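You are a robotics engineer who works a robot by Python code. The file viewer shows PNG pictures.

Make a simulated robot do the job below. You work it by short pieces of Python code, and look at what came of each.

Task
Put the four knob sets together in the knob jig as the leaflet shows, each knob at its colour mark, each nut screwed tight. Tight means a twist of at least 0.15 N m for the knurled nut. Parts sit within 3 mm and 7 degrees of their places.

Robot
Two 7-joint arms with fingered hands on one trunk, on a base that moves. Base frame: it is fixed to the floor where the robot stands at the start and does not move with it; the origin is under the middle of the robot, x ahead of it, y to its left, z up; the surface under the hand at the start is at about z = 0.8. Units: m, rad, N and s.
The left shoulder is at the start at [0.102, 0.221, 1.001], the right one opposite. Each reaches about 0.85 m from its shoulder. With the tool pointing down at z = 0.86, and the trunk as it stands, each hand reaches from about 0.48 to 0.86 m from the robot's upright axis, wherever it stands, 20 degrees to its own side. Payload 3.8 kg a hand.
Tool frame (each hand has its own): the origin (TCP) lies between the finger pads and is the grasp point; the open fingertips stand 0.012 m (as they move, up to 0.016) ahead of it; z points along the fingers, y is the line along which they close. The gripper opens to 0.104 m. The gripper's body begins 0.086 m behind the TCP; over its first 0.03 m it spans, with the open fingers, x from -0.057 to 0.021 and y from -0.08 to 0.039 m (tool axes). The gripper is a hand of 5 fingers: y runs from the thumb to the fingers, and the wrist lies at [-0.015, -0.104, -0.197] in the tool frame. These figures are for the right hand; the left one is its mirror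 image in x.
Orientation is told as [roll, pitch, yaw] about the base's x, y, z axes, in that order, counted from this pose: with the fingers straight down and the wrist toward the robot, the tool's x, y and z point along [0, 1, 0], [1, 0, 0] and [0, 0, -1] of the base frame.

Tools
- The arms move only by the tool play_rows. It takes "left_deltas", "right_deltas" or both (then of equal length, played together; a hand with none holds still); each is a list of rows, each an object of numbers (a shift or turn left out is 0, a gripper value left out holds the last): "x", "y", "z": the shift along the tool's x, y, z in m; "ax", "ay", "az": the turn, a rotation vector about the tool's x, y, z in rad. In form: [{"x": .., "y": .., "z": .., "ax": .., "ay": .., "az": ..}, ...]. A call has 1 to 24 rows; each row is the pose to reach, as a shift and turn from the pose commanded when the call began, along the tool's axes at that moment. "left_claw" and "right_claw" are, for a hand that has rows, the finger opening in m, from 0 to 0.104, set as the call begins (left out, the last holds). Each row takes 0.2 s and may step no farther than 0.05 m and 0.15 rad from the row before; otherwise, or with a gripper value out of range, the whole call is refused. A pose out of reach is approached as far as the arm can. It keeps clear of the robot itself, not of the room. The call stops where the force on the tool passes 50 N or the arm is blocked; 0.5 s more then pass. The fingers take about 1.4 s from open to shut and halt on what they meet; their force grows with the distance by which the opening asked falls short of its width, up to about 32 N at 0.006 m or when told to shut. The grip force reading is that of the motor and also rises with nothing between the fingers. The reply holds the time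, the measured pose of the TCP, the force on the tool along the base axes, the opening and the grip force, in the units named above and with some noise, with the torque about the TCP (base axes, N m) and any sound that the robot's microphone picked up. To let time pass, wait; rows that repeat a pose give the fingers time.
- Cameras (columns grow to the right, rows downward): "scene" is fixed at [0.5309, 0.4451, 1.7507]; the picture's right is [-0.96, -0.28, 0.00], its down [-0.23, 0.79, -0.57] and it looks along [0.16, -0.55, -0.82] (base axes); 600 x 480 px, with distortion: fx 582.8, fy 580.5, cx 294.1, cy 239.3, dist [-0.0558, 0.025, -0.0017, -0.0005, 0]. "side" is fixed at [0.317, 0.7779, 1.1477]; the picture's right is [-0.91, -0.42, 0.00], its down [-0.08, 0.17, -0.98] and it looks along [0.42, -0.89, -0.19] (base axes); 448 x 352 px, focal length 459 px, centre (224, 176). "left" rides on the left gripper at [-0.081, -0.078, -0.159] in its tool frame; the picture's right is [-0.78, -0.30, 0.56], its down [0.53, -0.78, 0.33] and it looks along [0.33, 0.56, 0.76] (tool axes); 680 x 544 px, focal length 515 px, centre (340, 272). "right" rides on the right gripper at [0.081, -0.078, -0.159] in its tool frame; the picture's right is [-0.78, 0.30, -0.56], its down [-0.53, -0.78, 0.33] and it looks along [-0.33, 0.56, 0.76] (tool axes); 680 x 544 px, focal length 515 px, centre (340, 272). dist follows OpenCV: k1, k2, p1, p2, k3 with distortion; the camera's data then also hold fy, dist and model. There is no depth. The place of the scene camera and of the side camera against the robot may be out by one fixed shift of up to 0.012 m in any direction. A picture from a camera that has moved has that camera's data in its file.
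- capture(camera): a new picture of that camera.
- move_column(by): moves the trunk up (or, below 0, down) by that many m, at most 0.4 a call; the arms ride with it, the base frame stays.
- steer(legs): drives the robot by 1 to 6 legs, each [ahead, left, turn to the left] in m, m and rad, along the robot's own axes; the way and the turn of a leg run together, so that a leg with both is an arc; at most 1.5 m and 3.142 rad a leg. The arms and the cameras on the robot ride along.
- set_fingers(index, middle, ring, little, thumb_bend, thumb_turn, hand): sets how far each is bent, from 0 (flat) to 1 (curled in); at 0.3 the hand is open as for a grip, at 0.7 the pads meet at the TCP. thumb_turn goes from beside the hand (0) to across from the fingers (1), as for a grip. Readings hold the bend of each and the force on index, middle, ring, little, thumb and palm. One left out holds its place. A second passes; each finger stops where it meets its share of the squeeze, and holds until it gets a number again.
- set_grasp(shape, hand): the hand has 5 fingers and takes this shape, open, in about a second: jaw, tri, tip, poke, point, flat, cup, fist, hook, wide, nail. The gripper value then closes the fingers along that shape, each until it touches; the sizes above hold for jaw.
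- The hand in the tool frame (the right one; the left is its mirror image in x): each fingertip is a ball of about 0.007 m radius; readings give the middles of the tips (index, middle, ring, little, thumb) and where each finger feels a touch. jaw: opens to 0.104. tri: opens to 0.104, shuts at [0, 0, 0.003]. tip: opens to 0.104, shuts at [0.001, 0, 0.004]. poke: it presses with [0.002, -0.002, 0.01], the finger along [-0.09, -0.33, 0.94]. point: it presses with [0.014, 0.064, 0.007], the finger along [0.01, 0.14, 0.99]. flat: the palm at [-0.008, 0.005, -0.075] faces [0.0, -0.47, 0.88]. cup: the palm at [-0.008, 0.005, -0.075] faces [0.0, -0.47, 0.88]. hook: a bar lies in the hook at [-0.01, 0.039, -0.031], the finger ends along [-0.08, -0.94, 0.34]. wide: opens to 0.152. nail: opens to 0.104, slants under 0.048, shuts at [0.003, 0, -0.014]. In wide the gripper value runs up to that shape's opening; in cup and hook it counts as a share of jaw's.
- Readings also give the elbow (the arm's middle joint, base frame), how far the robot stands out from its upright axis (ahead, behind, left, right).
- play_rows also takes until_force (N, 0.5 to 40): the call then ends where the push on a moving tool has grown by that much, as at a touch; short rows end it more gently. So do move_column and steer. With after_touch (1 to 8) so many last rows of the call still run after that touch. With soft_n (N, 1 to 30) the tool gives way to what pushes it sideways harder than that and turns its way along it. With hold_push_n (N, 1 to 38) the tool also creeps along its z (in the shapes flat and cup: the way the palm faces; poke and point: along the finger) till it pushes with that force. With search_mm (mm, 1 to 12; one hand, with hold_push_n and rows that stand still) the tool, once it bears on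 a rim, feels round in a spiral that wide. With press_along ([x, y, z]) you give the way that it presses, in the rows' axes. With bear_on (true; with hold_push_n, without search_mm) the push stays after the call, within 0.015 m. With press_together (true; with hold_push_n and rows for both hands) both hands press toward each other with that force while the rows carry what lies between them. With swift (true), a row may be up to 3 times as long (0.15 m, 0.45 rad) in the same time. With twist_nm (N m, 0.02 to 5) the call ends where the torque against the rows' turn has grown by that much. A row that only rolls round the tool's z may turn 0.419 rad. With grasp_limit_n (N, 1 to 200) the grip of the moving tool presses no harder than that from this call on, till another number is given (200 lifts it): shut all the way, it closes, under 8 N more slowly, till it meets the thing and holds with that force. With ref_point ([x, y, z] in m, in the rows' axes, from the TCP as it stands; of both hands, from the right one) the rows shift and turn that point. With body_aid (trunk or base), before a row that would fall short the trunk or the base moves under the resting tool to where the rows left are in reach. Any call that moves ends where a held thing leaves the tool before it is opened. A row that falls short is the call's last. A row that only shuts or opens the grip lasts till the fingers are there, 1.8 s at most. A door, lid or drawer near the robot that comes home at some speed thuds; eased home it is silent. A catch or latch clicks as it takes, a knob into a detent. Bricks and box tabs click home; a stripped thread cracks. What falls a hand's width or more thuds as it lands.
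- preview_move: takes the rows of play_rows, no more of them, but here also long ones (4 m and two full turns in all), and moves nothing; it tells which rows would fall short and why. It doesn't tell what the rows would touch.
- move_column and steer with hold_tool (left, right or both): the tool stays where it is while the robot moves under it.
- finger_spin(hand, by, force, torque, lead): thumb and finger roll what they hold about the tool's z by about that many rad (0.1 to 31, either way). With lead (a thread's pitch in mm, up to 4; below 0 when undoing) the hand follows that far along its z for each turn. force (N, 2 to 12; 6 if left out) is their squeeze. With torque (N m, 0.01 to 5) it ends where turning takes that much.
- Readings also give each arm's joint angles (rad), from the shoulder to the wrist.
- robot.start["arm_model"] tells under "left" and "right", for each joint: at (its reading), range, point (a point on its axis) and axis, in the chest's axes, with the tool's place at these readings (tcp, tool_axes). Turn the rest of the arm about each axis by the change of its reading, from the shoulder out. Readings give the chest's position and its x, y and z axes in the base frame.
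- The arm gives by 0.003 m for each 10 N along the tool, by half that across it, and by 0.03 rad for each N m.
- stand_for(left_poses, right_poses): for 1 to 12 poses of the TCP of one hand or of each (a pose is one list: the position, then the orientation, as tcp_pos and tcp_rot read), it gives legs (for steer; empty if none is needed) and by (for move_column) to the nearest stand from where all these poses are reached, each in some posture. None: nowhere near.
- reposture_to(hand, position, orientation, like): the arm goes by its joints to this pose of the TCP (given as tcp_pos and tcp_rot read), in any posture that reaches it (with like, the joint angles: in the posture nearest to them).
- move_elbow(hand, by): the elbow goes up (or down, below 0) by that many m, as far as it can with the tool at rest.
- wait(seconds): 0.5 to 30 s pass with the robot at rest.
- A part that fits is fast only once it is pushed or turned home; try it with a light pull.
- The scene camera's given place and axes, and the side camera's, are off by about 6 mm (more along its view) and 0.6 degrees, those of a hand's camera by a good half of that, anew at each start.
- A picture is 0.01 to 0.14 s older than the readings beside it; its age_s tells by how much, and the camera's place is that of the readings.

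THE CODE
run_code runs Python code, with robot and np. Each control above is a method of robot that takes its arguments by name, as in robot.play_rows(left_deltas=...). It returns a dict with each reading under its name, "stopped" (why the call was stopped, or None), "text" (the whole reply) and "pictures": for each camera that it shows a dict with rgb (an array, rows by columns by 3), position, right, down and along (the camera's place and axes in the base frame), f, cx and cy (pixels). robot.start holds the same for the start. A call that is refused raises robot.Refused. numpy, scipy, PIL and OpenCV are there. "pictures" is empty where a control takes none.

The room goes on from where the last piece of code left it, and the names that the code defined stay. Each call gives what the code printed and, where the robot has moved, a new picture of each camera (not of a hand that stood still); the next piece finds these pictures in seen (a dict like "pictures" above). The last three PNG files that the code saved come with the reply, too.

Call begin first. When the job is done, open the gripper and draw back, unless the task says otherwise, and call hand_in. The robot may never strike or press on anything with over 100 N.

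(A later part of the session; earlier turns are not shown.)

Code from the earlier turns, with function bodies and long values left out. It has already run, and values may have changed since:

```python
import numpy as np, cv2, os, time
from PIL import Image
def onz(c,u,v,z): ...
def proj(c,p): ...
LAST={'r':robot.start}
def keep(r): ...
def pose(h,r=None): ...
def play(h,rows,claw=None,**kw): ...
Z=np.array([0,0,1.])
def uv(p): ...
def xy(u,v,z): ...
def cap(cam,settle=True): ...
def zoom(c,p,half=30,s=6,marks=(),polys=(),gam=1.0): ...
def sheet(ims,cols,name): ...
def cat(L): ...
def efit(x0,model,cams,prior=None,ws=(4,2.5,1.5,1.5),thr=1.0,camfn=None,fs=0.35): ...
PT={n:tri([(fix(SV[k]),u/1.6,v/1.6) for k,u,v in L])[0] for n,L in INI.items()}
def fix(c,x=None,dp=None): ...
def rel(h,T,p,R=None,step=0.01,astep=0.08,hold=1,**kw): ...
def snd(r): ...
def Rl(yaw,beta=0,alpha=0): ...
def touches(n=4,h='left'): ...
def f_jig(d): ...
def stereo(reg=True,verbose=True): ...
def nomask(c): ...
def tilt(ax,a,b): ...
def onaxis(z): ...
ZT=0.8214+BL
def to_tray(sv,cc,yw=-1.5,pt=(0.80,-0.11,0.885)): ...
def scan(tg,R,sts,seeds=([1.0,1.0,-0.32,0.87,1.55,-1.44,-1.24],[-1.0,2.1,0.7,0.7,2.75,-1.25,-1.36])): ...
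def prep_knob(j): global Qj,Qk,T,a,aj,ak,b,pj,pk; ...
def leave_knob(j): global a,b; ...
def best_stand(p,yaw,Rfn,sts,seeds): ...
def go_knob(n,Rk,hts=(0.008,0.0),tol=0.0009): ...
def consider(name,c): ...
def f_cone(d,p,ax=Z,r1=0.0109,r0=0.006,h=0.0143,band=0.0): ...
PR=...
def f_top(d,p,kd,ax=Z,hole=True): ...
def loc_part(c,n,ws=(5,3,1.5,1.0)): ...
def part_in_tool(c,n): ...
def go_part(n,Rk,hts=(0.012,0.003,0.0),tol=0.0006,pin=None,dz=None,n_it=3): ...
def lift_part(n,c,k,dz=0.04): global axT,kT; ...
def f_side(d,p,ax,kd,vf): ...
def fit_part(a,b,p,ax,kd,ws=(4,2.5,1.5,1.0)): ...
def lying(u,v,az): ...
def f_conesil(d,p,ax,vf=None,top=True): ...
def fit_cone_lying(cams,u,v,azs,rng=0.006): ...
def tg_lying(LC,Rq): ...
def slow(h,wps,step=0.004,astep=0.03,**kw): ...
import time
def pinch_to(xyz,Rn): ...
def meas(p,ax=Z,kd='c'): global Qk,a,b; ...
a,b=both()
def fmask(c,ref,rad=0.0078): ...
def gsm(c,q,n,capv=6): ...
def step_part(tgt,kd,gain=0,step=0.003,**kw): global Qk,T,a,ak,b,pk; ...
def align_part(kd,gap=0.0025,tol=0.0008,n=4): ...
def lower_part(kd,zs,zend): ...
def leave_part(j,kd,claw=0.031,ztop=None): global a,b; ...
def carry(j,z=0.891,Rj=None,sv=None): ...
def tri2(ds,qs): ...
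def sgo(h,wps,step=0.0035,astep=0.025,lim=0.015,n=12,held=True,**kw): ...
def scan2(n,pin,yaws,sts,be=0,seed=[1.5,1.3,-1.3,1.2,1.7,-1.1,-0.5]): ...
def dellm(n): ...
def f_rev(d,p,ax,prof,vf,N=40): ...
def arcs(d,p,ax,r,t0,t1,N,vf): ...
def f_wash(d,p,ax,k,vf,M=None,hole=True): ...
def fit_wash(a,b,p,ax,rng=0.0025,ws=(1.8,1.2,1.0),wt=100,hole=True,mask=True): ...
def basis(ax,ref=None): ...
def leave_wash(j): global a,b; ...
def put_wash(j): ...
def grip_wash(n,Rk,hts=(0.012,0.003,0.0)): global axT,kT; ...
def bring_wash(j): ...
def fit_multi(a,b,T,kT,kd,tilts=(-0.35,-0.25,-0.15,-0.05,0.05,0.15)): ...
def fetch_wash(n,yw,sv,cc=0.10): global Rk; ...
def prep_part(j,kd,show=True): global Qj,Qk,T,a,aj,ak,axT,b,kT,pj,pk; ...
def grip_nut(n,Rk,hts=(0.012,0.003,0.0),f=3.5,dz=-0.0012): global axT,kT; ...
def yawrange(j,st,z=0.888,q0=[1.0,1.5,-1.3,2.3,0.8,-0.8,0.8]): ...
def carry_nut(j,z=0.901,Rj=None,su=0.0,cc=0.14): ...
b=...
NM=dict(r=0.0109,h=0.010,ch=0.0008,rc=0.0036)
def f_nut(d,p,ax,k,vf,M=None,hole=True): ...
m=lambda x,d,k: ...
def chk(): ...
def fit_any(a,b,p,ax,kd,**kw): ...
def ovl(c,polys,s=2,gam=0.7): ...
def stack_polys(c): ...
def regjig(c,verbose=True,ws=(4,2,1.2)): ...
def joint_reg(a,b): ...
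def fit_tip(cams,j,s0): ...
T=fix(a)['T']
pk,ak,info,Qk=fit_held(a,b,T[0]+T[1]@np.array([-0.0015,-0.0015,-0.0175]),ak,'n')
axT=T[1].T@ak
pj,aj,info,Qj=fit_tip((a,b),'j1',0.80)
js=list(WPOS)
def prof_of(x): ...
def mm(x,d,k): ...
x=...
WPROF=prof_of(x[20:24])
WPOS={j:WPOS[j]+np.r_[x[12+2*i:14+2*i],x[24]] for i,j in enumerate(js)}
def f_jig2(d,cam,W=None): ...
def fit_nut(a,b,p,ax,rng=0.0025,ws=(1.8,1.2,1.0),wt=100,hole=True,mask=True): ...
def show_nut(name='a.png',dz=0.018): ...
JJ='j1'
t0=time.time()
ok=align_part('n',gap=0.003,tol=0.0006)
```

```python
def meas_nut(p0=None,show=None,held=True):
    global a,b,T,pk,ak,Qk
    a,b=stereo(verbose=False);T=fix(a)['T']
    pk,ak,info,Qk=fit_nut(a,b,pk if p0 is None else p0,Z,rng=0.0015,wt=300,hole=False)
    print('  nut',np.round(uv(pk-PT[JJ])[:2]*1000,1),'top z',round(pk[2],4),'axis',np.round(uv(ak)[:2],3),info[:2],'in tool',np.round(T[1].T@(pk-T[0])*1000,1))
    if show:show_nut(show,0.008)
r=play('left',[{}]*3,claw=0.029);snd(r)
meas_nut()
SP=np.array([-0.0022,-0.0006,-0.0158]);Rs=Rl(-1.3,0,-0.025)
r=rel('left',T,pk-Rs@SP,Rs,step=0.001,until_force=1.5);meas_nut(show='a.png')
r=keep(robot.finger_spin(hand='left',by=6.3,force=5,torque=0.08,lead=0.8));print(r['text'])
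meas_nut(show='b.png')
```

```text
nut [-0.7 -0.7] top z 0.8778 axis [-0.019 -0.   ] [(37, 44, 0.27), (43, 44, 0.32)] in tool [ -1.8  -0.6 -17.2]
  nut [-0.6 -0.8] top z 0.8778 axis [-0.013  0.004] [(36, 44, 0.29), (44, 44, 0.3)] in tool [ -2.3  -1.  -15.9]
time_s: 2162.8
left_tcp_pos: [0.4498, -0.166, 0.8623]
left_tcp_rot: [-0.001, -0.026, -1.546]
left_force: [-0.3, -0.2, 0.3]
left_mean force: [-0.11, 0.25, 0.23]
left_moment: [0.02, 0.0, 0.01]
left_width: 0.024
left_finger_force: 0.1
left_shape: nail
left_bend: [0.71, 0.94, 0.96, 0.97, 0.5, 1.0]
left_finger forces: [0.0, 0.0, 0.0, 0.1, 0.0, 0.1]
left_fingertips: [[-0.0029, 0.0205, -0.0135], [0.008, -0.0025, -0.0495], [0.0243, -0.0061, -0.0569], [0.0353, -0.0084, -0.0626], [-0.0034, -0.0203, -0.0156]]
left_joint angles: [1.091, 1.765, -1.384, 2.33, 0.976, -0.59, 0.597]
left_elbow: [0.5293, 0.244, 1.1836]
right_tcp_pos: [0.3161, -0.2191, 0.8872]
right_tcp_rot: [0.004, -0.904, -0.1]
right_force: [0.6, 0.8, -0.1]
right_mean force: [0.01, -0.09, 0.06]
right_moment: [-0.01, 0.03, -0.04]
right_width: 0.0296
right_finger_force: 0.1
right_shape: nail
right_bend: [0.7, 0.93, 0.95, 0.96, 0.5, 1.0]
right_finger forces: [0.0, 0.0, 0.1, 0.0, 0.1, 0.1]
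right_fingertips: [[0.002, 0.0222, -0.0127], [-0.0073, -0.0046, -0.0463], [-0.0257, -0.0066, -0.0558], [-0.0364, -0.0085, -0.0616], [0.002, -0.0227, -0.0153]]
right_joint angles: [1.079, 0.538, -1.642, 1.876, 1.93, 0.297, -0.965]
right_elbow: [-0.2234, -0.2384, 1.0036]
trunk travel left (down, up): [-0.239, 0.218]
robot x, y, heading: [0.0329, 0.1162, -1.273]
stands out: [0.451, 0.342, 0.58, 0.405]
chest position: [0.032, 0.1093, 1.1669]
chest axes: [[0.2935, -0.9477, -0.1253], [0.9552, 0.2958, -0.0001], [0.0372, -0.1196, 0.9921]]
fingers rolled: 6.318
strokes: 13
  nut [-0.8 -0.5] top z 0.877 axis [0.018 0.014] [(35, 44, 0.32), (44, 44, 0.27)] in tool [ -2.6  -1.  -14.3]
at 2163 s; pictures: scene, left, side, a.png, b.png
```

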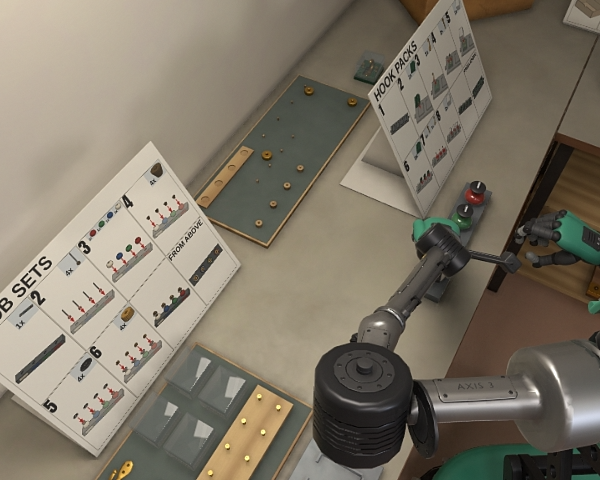

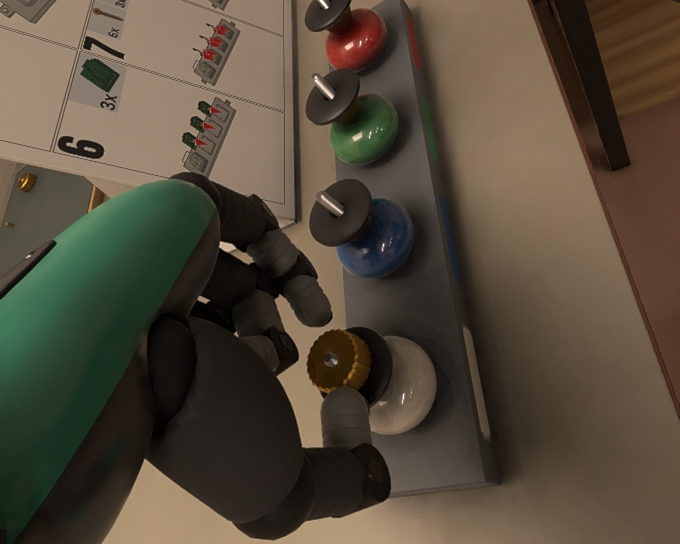

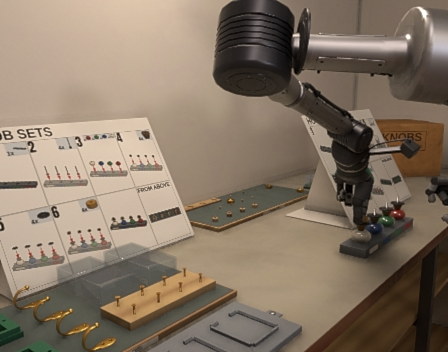

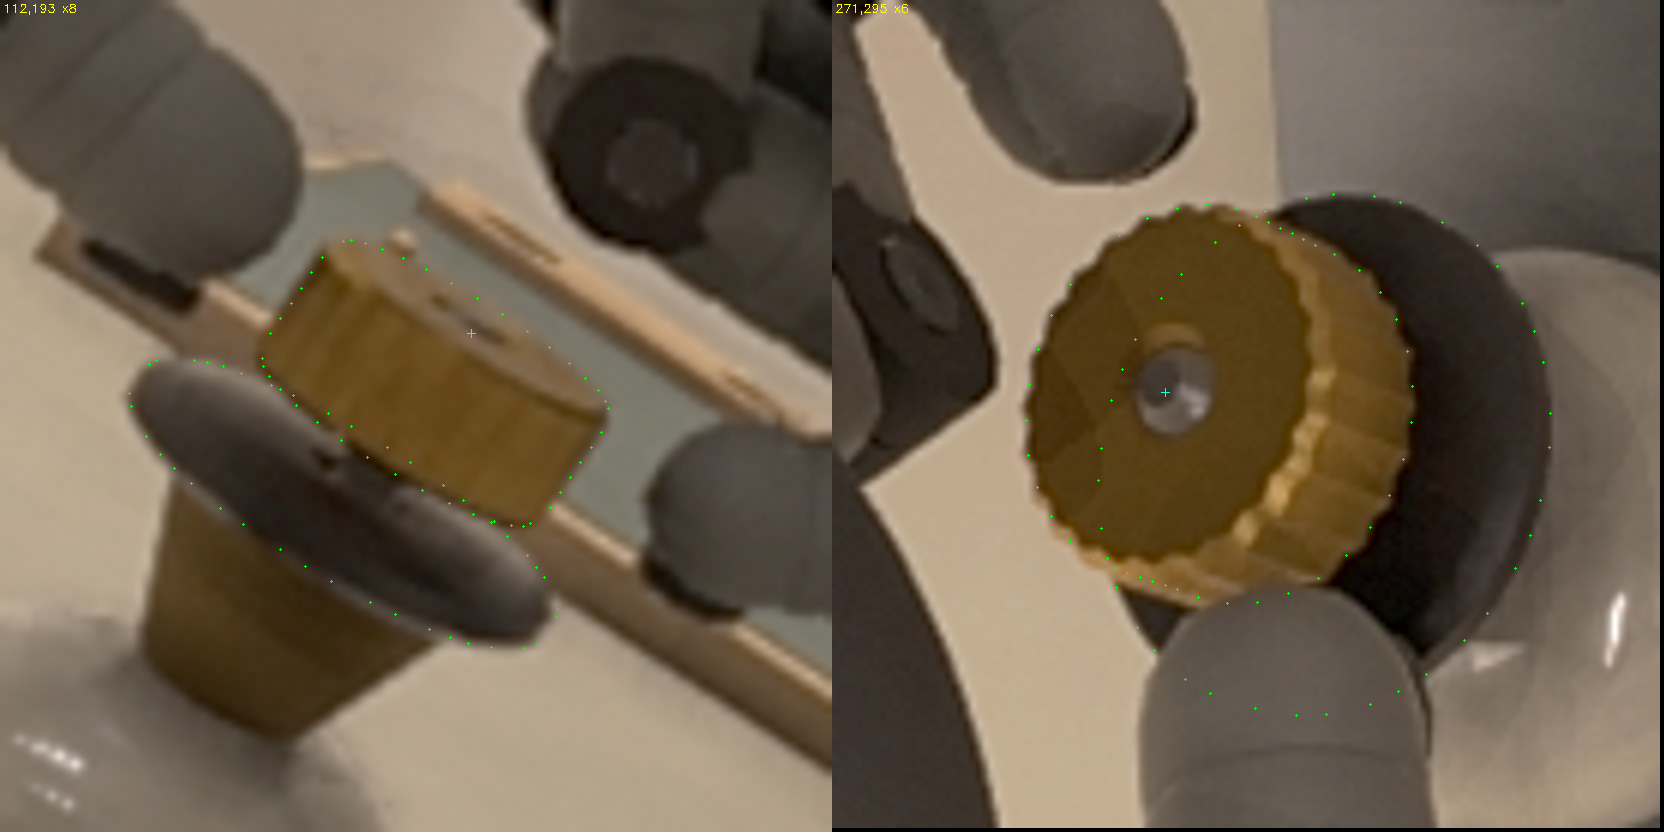

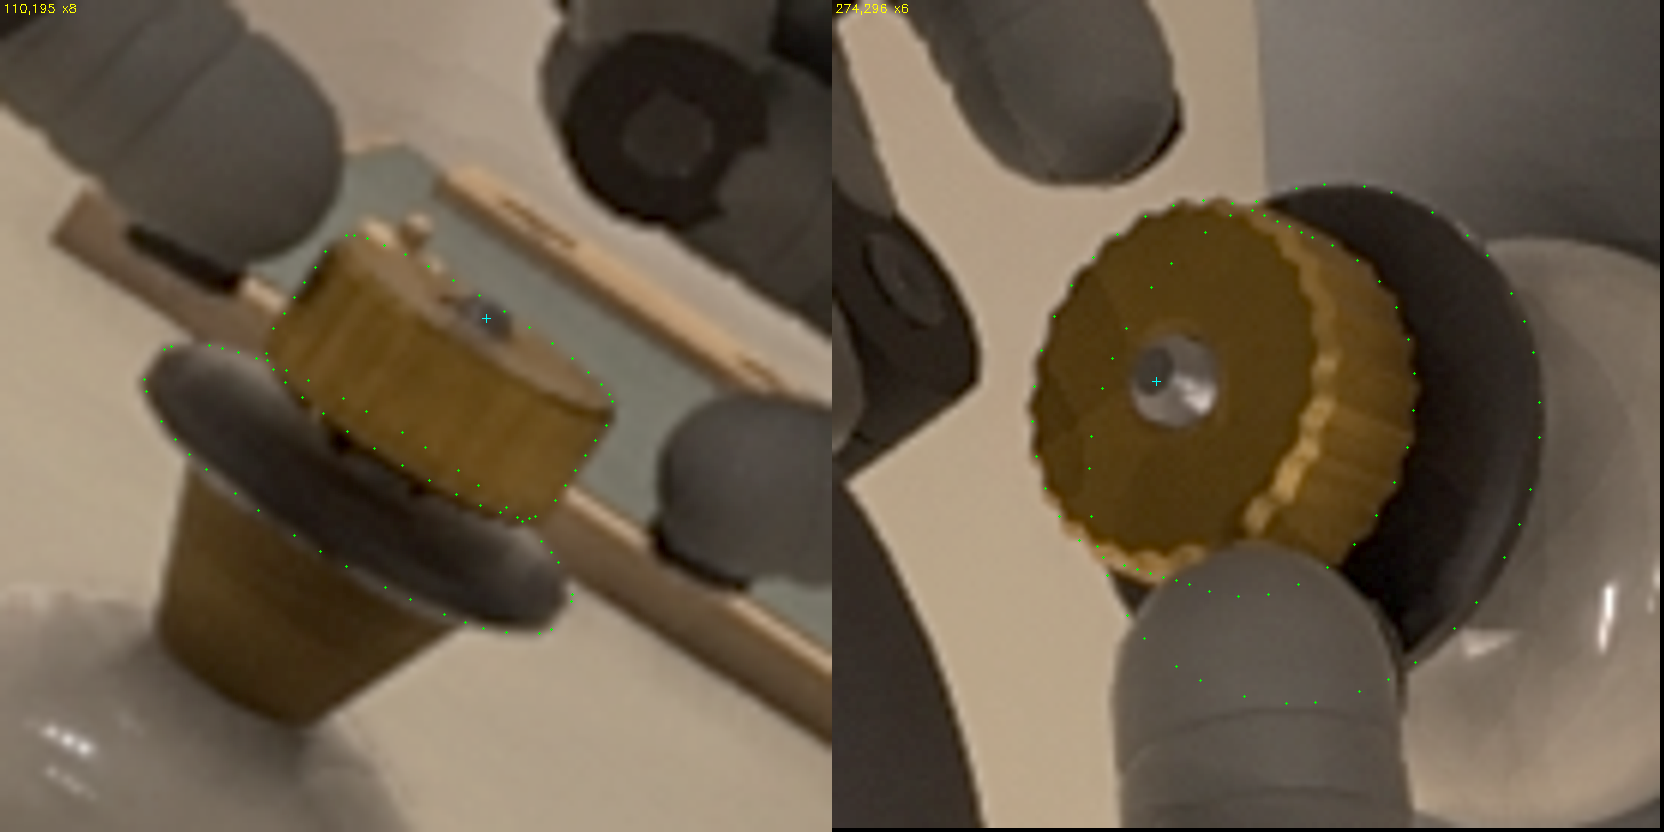

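```python
def spin(by,torque=0.08,force=5,show=None,sp=None):
    r=rel('left',T,pk-Rs@(SP if sp is None else sp),Rs,step=0.001,until_force=1.5)
    z0=pose('left')[0][2]
    r=keep(robot.finger_spin(hand='left',by=by,force=force,torque=torque,lead=0.8))
    L=r['text'].split('\n');i=[k for k,l in enumerate(L) if l.startswith('chest axes')][0];print(' ',L[i+1:],r['stopped'],'F',r['left_force'],'M',r['left_moment'],'dz',round(r['left_tcp_pos'][2]-z0,4),'w',r['left_width']);snd(r)
    meas_nut(show=show);return r
r=spin(9.0,show='a.png')
```

```text
['fingers rolled: 8.971', 'strokes: 16'] None F [-0.1, -0.5, -0.1] M [0.0, 0.0, -0.02] dz -0.0024 w 0.0244
  nut [-1.  -0.8] top z 0.8753 axis [ 0.01 -0.01] [(35, 44, 0.39), (42, 44, 0.15)] in tool [ -1.8  -0.1 -16. ]
at 2199 s; pictures: scene, left, side, a.png
```

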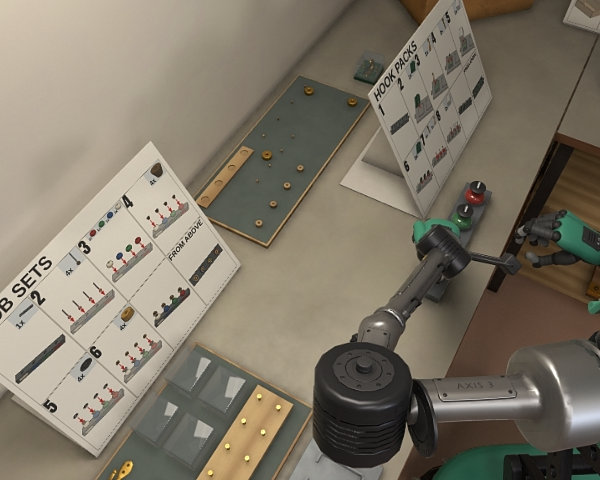

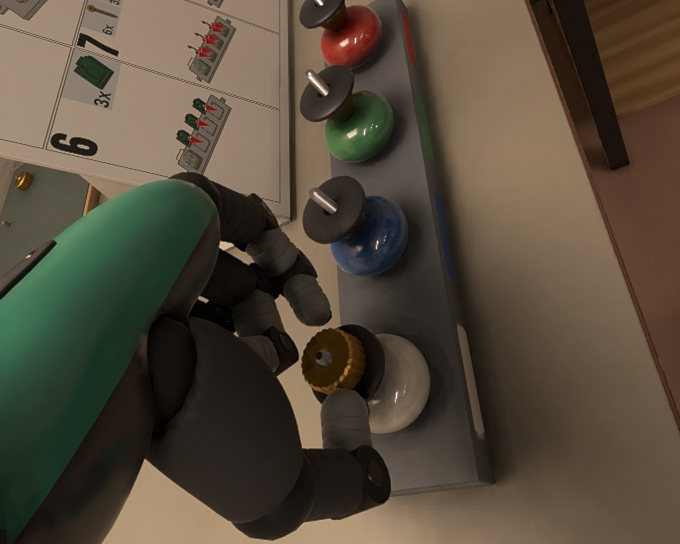

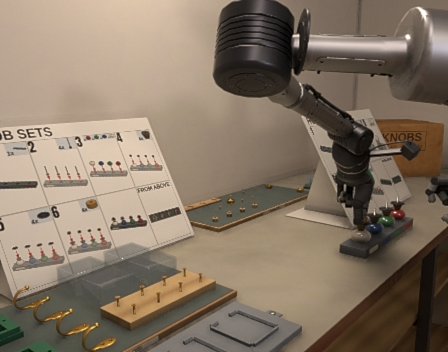

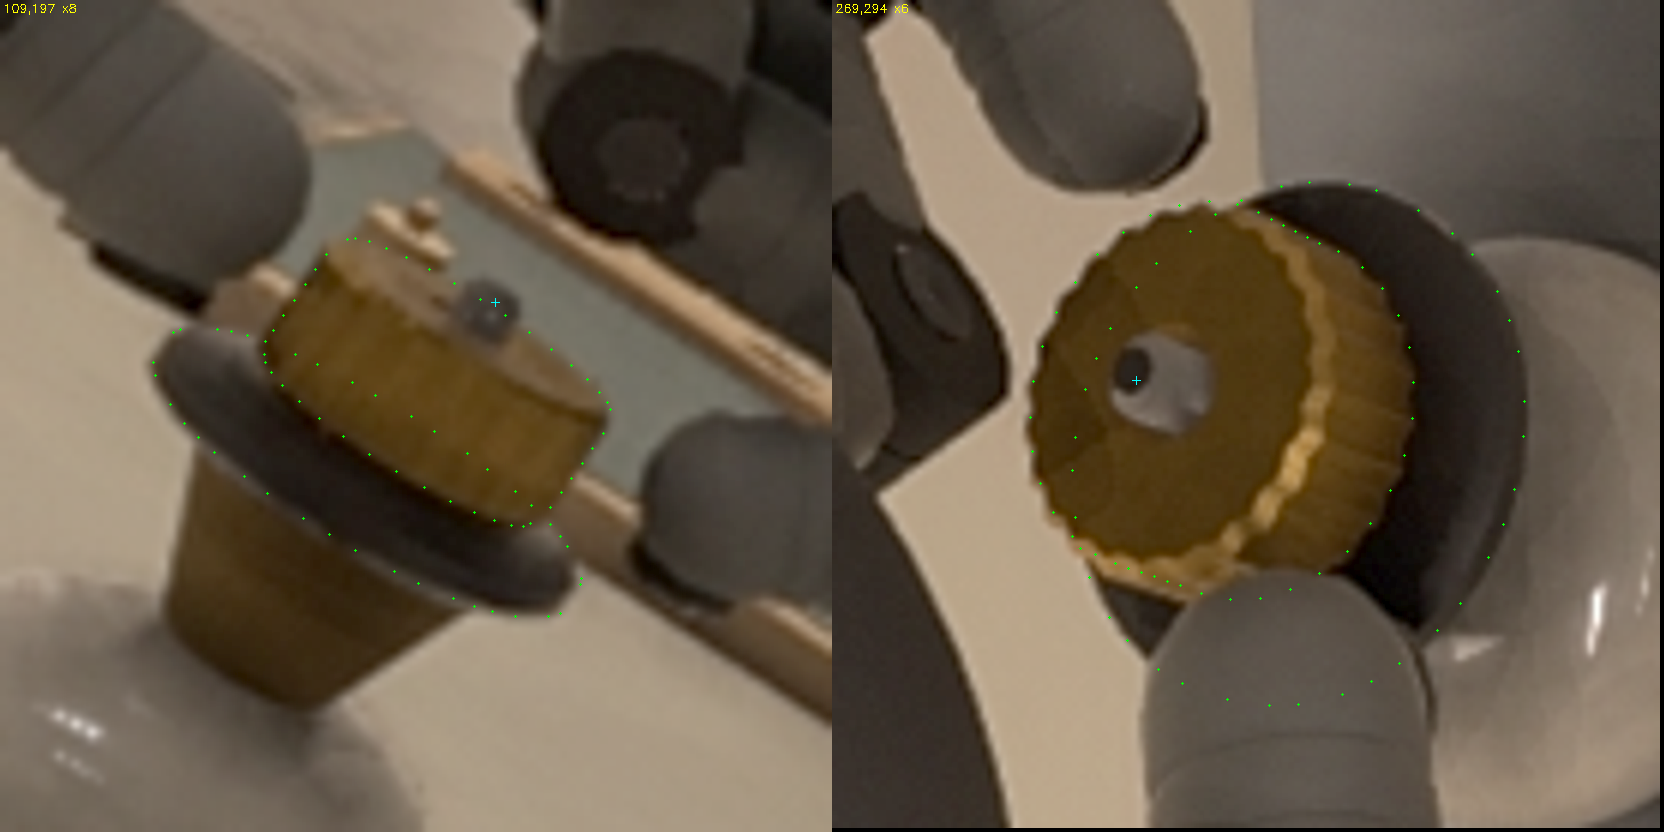

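```python
SP=np.array([-0.0022,-0.0006,-0.0154])
r=spin(12.0,show='a.png')
```

```text
['fingers rolled: 11.99', 'strokes: 19'] None F [0.0, -0.3, 0.9] M [0.02, 0.0, 0.01] dz -0.0011 w 0.0233
  nut [-0.5  1. ] top z 0.8768 axis [-0.014  0.022] [(17, 44, 0.26), (24, 44, 0.23)] in tool [ -1.7  -2.1 -17.3]
at 2240 s; pictures: scene, side, a.png
```

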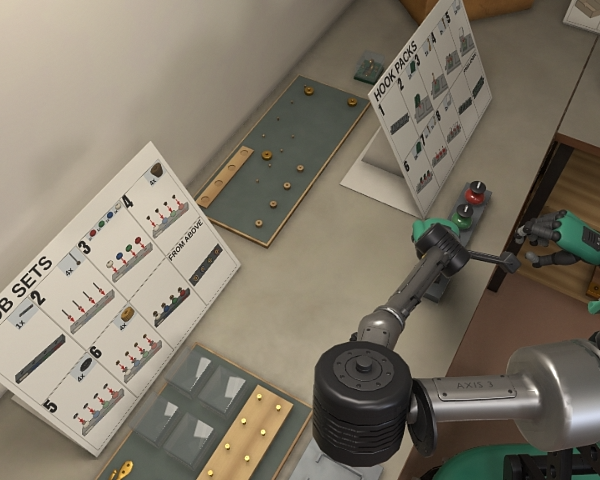

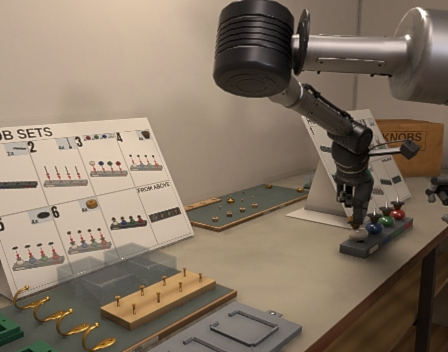

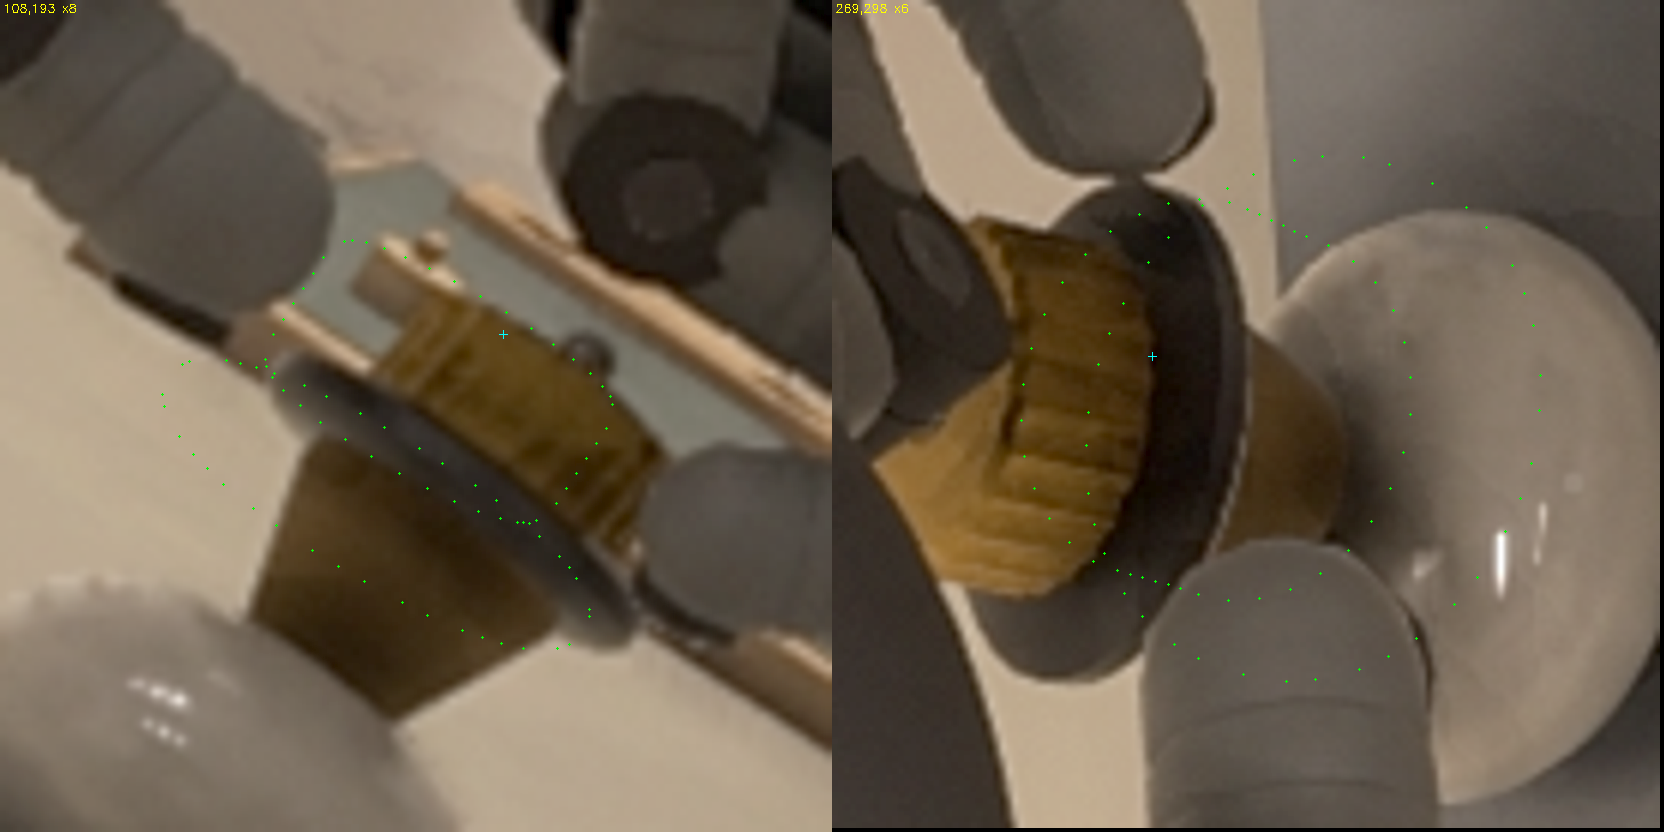

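```python
print(LAST['r']['left_finger forces'],LAST['r'].get('left_touch'),LAST['r']['left_mean force'])
r=keep(robot.wait(seconds=1));print(r['left_finger forces'],r.get('left_touch'),r['left_mean force'],r['left_fingertips'])
a,b=stereo();sd_=cap('side',False)
pc=PT['j1']+Z*0.03
sheet([zoom(b,pc,half=100,s=4,gam=0.7),zoom(a,pc,half=100,s=4,gam=0.7)],2,'a.png')
sheet([zoom(sd_,(360,228),half=40,s=12,gam=0.7)],1,'b.png')
```

```text
[0.1, 0.0, 0.1, 0.0, 0.0, 0.0] None [-0.18, 0.11, 0.21]
[0.0, 0.1, 0.1, 0.1, 0.1, 0.1] None [0.05, -0.05, 0.18] [[-0.0019, 0.0211, -0.0132], [0.0084, -0.0024, -0.047], [0.0255, -0.0076, -0.0546], [0.0354, -0.0077, -0.0619], [-0.0025, -0.0207, -0.0152]]
  reg left [-0.8  0.   0.4 -0.1  0.7 -0.5] [(96, 156, 0.19)]
  reg right [-0.1  0.4 -0.4 -0.5  0.7  0.2] [(79, 172, 0.22)]
at 2241 s; pictures: scene, side, a.png, b.png
```

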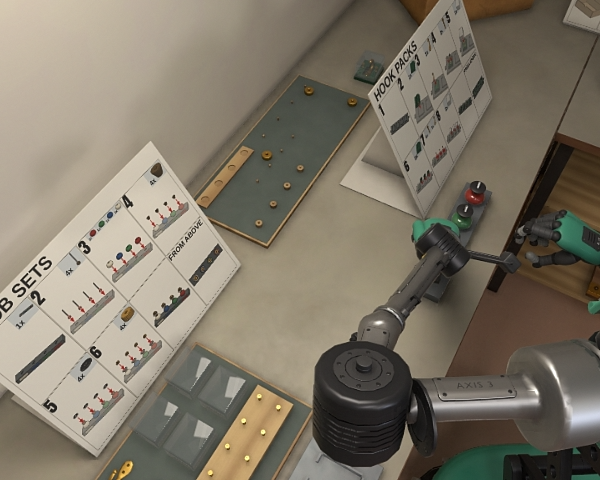

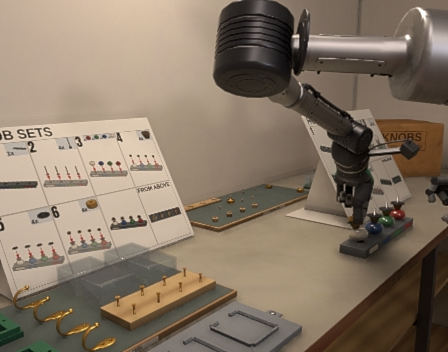

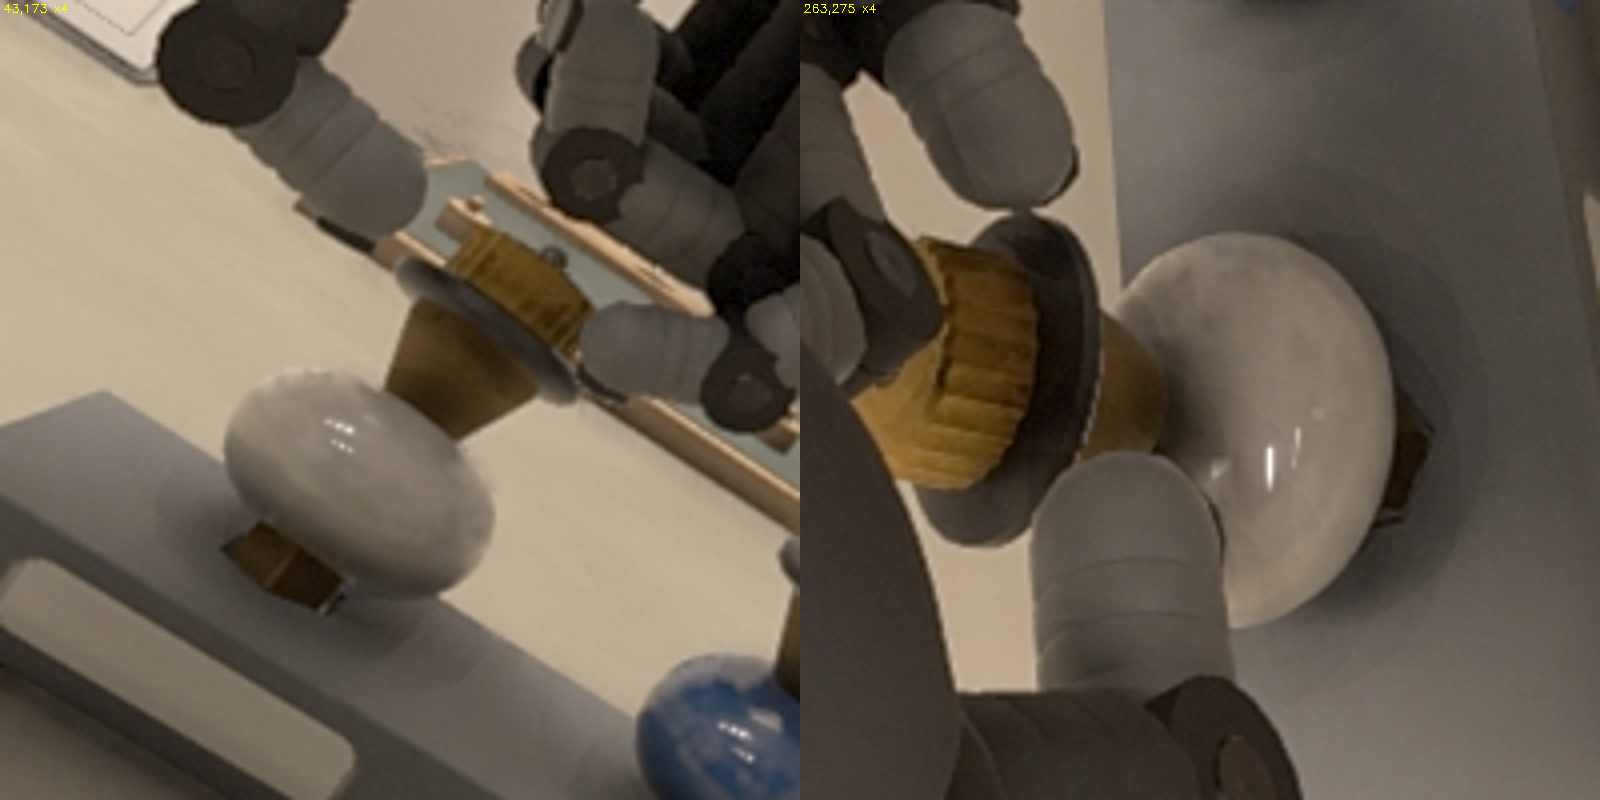

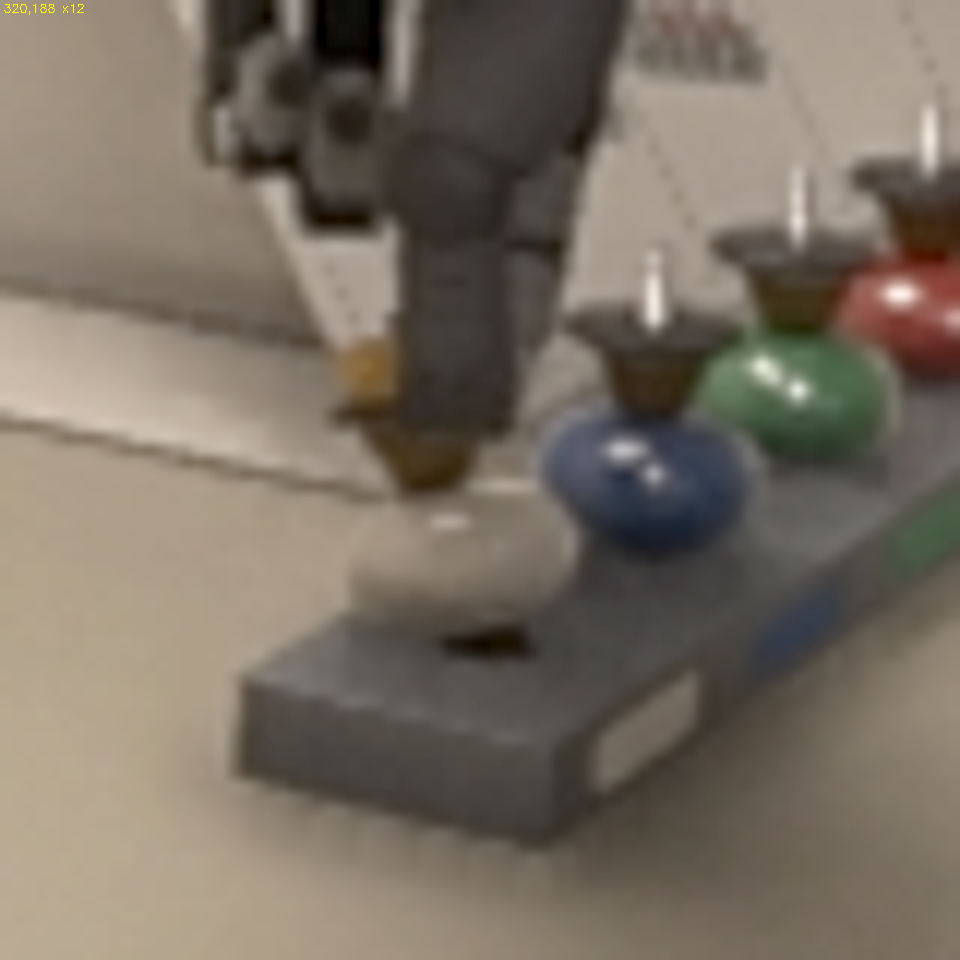

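```python
import time, inspect
names=['pose','tpose','brief','touches','play','rel','shift','go','sgo','slow','preview','cap','both','stereo','look','fix','proj','onz','tri2','zoom','sheet','efit','f_rev','f_nut','fit_nut','fit_wash','fit_multi','meas_nut','show_nut','spin','move_part','rot_to_Z','tilt','step_part','onaxis','prep_part','align_part','lower_part','part_in_tool','Rl','Rt_','xy','uv']
a,b=stereo()
Image.fromarray(a['rgb']).save('a.png');Image.fromarray(b['rgb']).save('b.png')
pc=xy(0.478,-0.0494,0.85)
sheet([zoom(b,pc,half=120,s=4,gam=0.7),zoom(a,pc,half=120,s=4,gam=0.7)],2,'c.png')
```

```text
  reg left [-0.8 -0.   0.3 -0.1  0.4 -0.4] [(96, 156, 0.19)]
  reg right [-0.1  0.4 -0.5 -0.4  0.5  0.2] [(78, 172, 0.21)]
at 2242 s; pictures: scene, side, a.png, b.png, c.png
```

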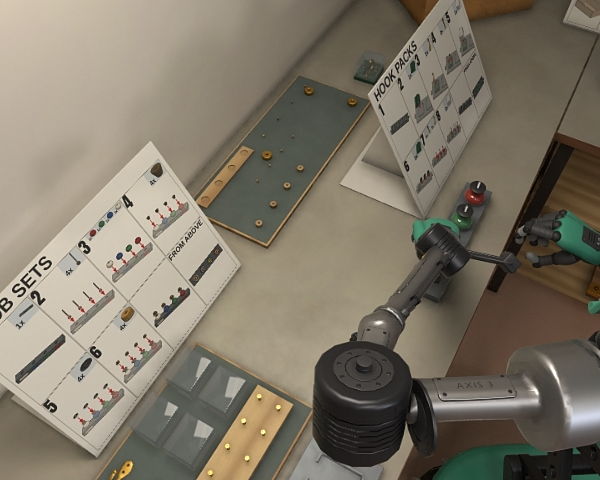

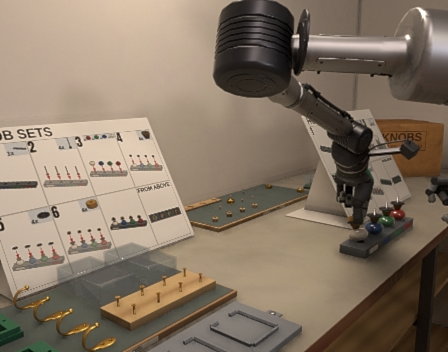

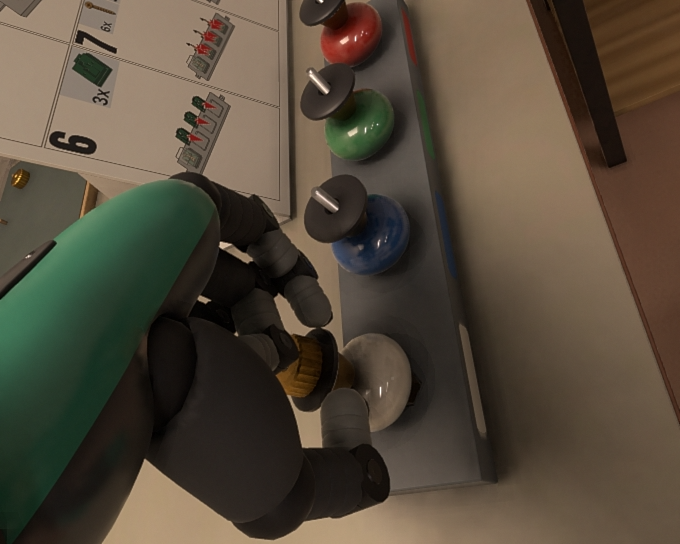

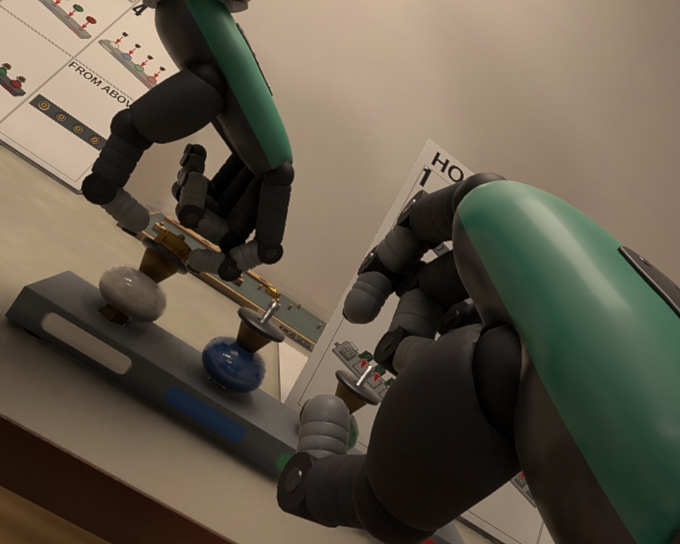

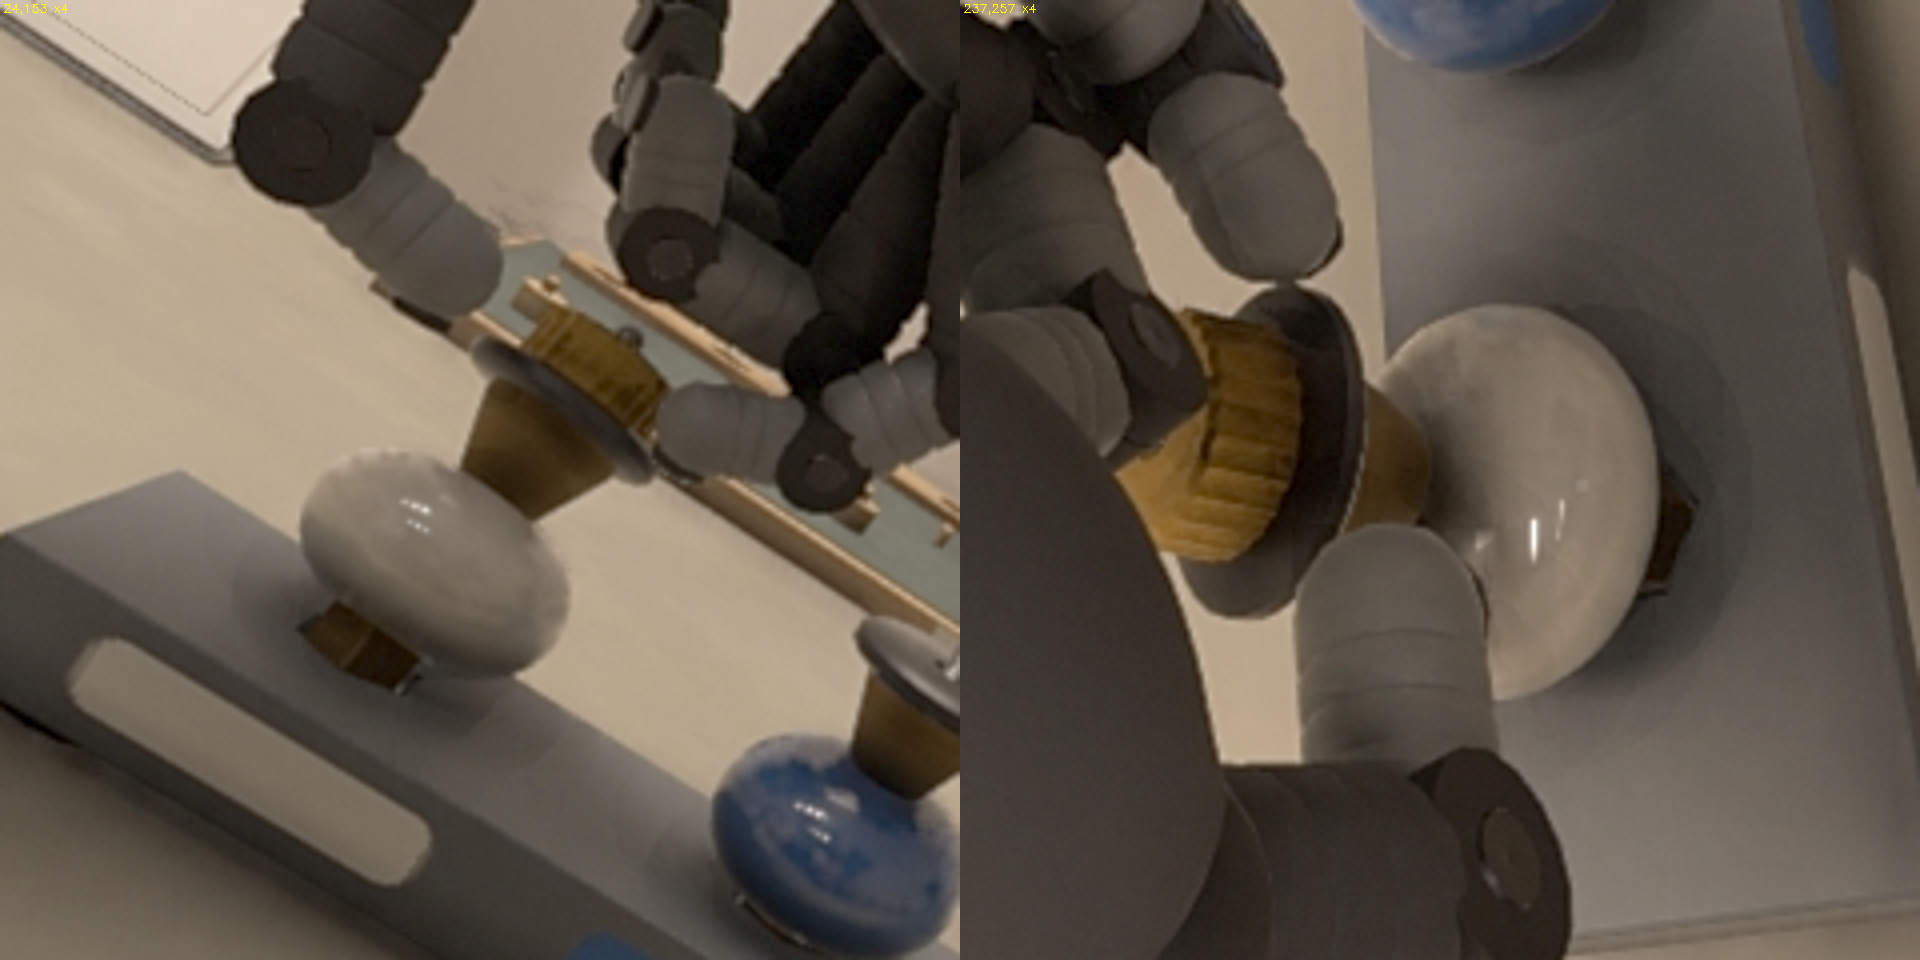

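```python
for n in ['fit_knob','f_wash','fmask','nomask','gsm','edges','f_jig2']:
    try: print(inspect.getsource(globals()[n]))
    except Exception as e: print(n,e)
print(PR,NM,WPROF,WPOS)
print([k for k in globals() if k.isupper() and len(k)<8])
da,db=fix(a),fix(b)
# rough picks
def zp(x0,y0,s,x,y): return np.array([x0+(x+0.5)/s,y0+(y+0.5)/s])
kb=zp(24,153,4,435,563);ka=zp(237,257,4,1505-960,503)
pkn=tri2([da,db],[ka,kb]);print('knob',np.round(uv(pkn),4))
wb=zp(24,153,4,563,410);wa=zp(237,257,4,1273-960,452)
pw=tri2([da,db],[wa,wb]);print('washer',np.round(uv(pw),4))
ax=(pw-pkn)/np.linalg.norm(pw-pkn);print(np.round(uv(ax),3),np.degrees(np.arccos(ax[2])),np.linalg.norm(pw-pkn))
```

```text
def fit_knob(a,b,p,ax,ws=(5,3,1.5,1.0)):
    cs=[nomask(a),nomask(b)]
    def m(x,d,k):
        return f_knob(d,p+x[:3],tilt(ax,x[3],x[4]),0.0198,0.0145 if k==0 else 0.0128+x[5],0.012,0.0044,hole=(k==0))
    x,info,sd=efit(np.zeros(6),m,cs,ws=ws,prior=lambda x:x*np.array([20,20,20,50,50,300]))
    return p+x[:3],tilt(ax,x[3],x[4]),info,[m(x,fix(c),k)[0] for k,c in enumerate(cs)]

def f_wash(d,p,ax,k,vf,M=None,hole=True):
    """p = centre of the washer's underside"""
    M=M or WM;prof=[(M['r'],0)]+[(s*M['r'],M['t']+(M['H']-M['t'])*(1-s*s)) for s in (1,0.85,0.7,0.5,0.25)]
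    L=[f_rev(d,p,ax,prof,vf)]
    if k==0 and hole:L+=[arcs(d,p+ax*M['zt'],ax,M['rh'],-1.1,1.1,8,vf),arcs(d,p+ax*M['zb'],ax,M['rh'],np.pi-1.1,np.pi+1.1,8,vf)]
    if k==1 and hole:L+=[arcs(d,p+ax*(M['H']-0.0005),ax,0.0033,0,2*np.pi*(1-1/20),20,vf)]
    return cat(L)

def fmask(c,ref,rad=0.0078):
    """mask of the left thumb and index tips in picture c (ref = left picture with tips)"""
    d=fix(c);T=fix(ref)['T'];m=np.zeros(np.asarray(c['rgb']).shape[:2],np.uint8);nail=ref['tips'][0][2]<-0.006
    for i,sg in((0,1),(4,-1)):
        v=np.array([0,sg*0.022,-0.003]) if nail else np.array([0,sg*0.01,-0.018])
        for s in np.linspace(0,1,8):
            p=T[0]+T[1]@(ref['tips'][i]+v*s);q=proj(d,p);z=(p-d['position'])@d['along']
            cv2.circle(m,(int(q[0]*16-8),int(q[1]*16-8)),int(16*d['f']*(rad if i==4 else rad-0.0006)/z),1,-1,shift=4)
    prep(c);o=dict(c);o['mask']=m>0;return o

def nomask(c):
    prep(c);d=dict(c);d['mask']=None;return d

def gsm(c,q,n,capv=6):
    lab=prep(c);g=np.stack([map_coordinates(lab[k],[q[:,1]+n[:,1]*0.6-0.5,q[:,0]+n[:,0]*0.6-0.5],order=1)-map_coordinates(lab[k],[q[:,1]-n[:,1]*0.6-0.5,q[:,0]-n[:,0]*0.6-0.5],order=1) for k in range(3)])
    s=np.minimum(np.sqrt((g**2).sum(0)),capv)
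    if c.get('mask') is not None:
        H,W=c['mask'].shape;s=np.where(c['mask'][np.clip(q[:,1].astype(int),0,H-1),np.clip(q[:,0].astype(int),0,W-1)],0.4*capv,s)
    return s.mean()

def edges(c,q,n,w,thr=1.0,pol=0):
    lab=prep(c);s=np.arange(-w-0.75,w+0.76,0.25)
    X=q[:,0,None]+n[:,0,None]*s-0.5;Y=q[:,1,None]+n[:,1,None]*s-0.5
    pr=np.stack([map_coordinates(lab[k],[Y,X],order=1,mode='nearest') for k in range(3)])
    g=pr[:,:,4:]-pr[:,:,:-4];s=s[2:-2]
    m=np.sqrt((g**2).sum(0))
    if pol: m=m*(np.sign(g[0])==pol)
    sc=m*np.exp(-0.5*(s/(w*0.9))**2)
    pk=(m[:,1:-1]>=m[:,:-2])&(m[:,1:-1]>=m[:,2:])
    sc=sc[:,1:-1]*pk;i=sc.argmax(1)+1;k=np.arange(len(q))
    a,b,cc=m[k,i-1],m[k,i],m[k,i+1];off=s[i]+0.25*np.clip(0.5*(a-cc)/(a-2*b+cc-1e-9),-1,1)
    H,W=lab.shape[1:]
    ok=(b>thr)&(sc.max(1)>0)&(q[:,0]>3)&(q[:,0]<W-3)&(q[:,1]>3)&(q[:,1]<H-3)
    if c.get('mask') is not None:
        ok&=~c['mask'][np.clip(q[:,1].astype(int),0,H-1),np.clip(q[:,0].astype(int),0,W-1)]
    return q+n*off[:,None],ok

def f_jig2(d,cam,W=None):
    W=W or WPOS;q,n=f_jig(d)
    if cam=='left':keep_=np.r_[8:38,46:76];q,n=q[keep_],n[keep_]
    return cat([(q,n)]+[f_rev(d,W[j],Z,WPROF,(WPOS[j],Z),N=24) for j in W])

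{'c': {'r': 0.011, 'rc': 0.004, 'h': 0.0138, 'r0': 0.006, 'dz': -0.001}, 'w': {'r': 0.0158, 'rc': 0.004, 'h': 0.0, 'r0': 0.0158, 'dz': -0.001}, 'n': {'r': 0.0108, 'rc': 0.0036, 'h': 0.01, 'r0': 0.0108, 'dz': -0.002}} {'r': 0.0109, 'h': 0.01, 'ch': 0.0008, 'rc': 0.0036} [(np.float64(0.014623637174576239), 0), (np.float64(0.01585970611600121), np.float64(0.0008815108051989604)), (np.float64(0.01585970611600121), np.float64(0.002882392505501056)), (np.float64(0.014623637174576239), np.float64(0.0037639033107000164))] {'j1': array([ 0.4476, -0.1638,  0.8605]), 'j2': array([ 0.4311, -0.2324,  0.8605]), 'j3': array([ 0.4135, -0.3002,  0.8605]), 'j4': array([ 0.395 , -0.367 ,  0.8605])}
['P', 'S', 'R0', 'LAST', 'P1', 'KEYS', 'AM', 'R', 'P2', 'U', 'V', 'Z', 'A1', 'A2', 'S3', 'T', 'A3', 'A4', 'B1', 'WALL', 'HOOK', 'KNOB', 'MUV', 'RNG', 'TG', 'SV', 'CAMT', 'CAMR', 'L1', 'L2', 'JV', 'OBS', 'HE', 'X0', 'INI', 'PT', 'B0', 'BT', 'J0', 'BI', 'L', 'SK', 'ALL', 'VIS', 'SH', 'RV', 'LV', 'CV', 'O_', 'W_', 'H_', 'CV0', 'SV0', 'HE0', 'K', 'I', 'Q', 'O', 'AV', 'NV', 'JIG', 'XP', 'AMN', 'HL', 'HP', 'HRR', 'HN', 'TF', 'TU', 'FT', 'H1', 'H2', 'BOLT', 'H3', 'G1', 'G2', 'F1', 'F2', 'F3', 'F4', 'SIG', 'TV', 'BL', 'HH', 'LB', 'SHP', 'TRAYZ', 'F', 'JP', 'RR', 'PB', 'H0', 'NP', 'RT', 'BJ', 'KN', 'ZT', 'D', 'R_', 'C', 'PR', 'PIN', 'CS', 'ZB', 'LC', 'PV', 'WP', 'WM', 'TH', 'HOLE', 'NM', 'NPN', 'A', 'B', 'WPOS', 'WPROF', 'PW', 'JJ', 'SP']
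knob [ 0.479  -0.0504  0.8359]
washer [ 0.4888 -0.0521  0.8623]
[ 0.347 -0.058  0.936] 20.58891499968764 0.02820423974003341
at 2242 s; pictures: none, as the robot has not moved
```

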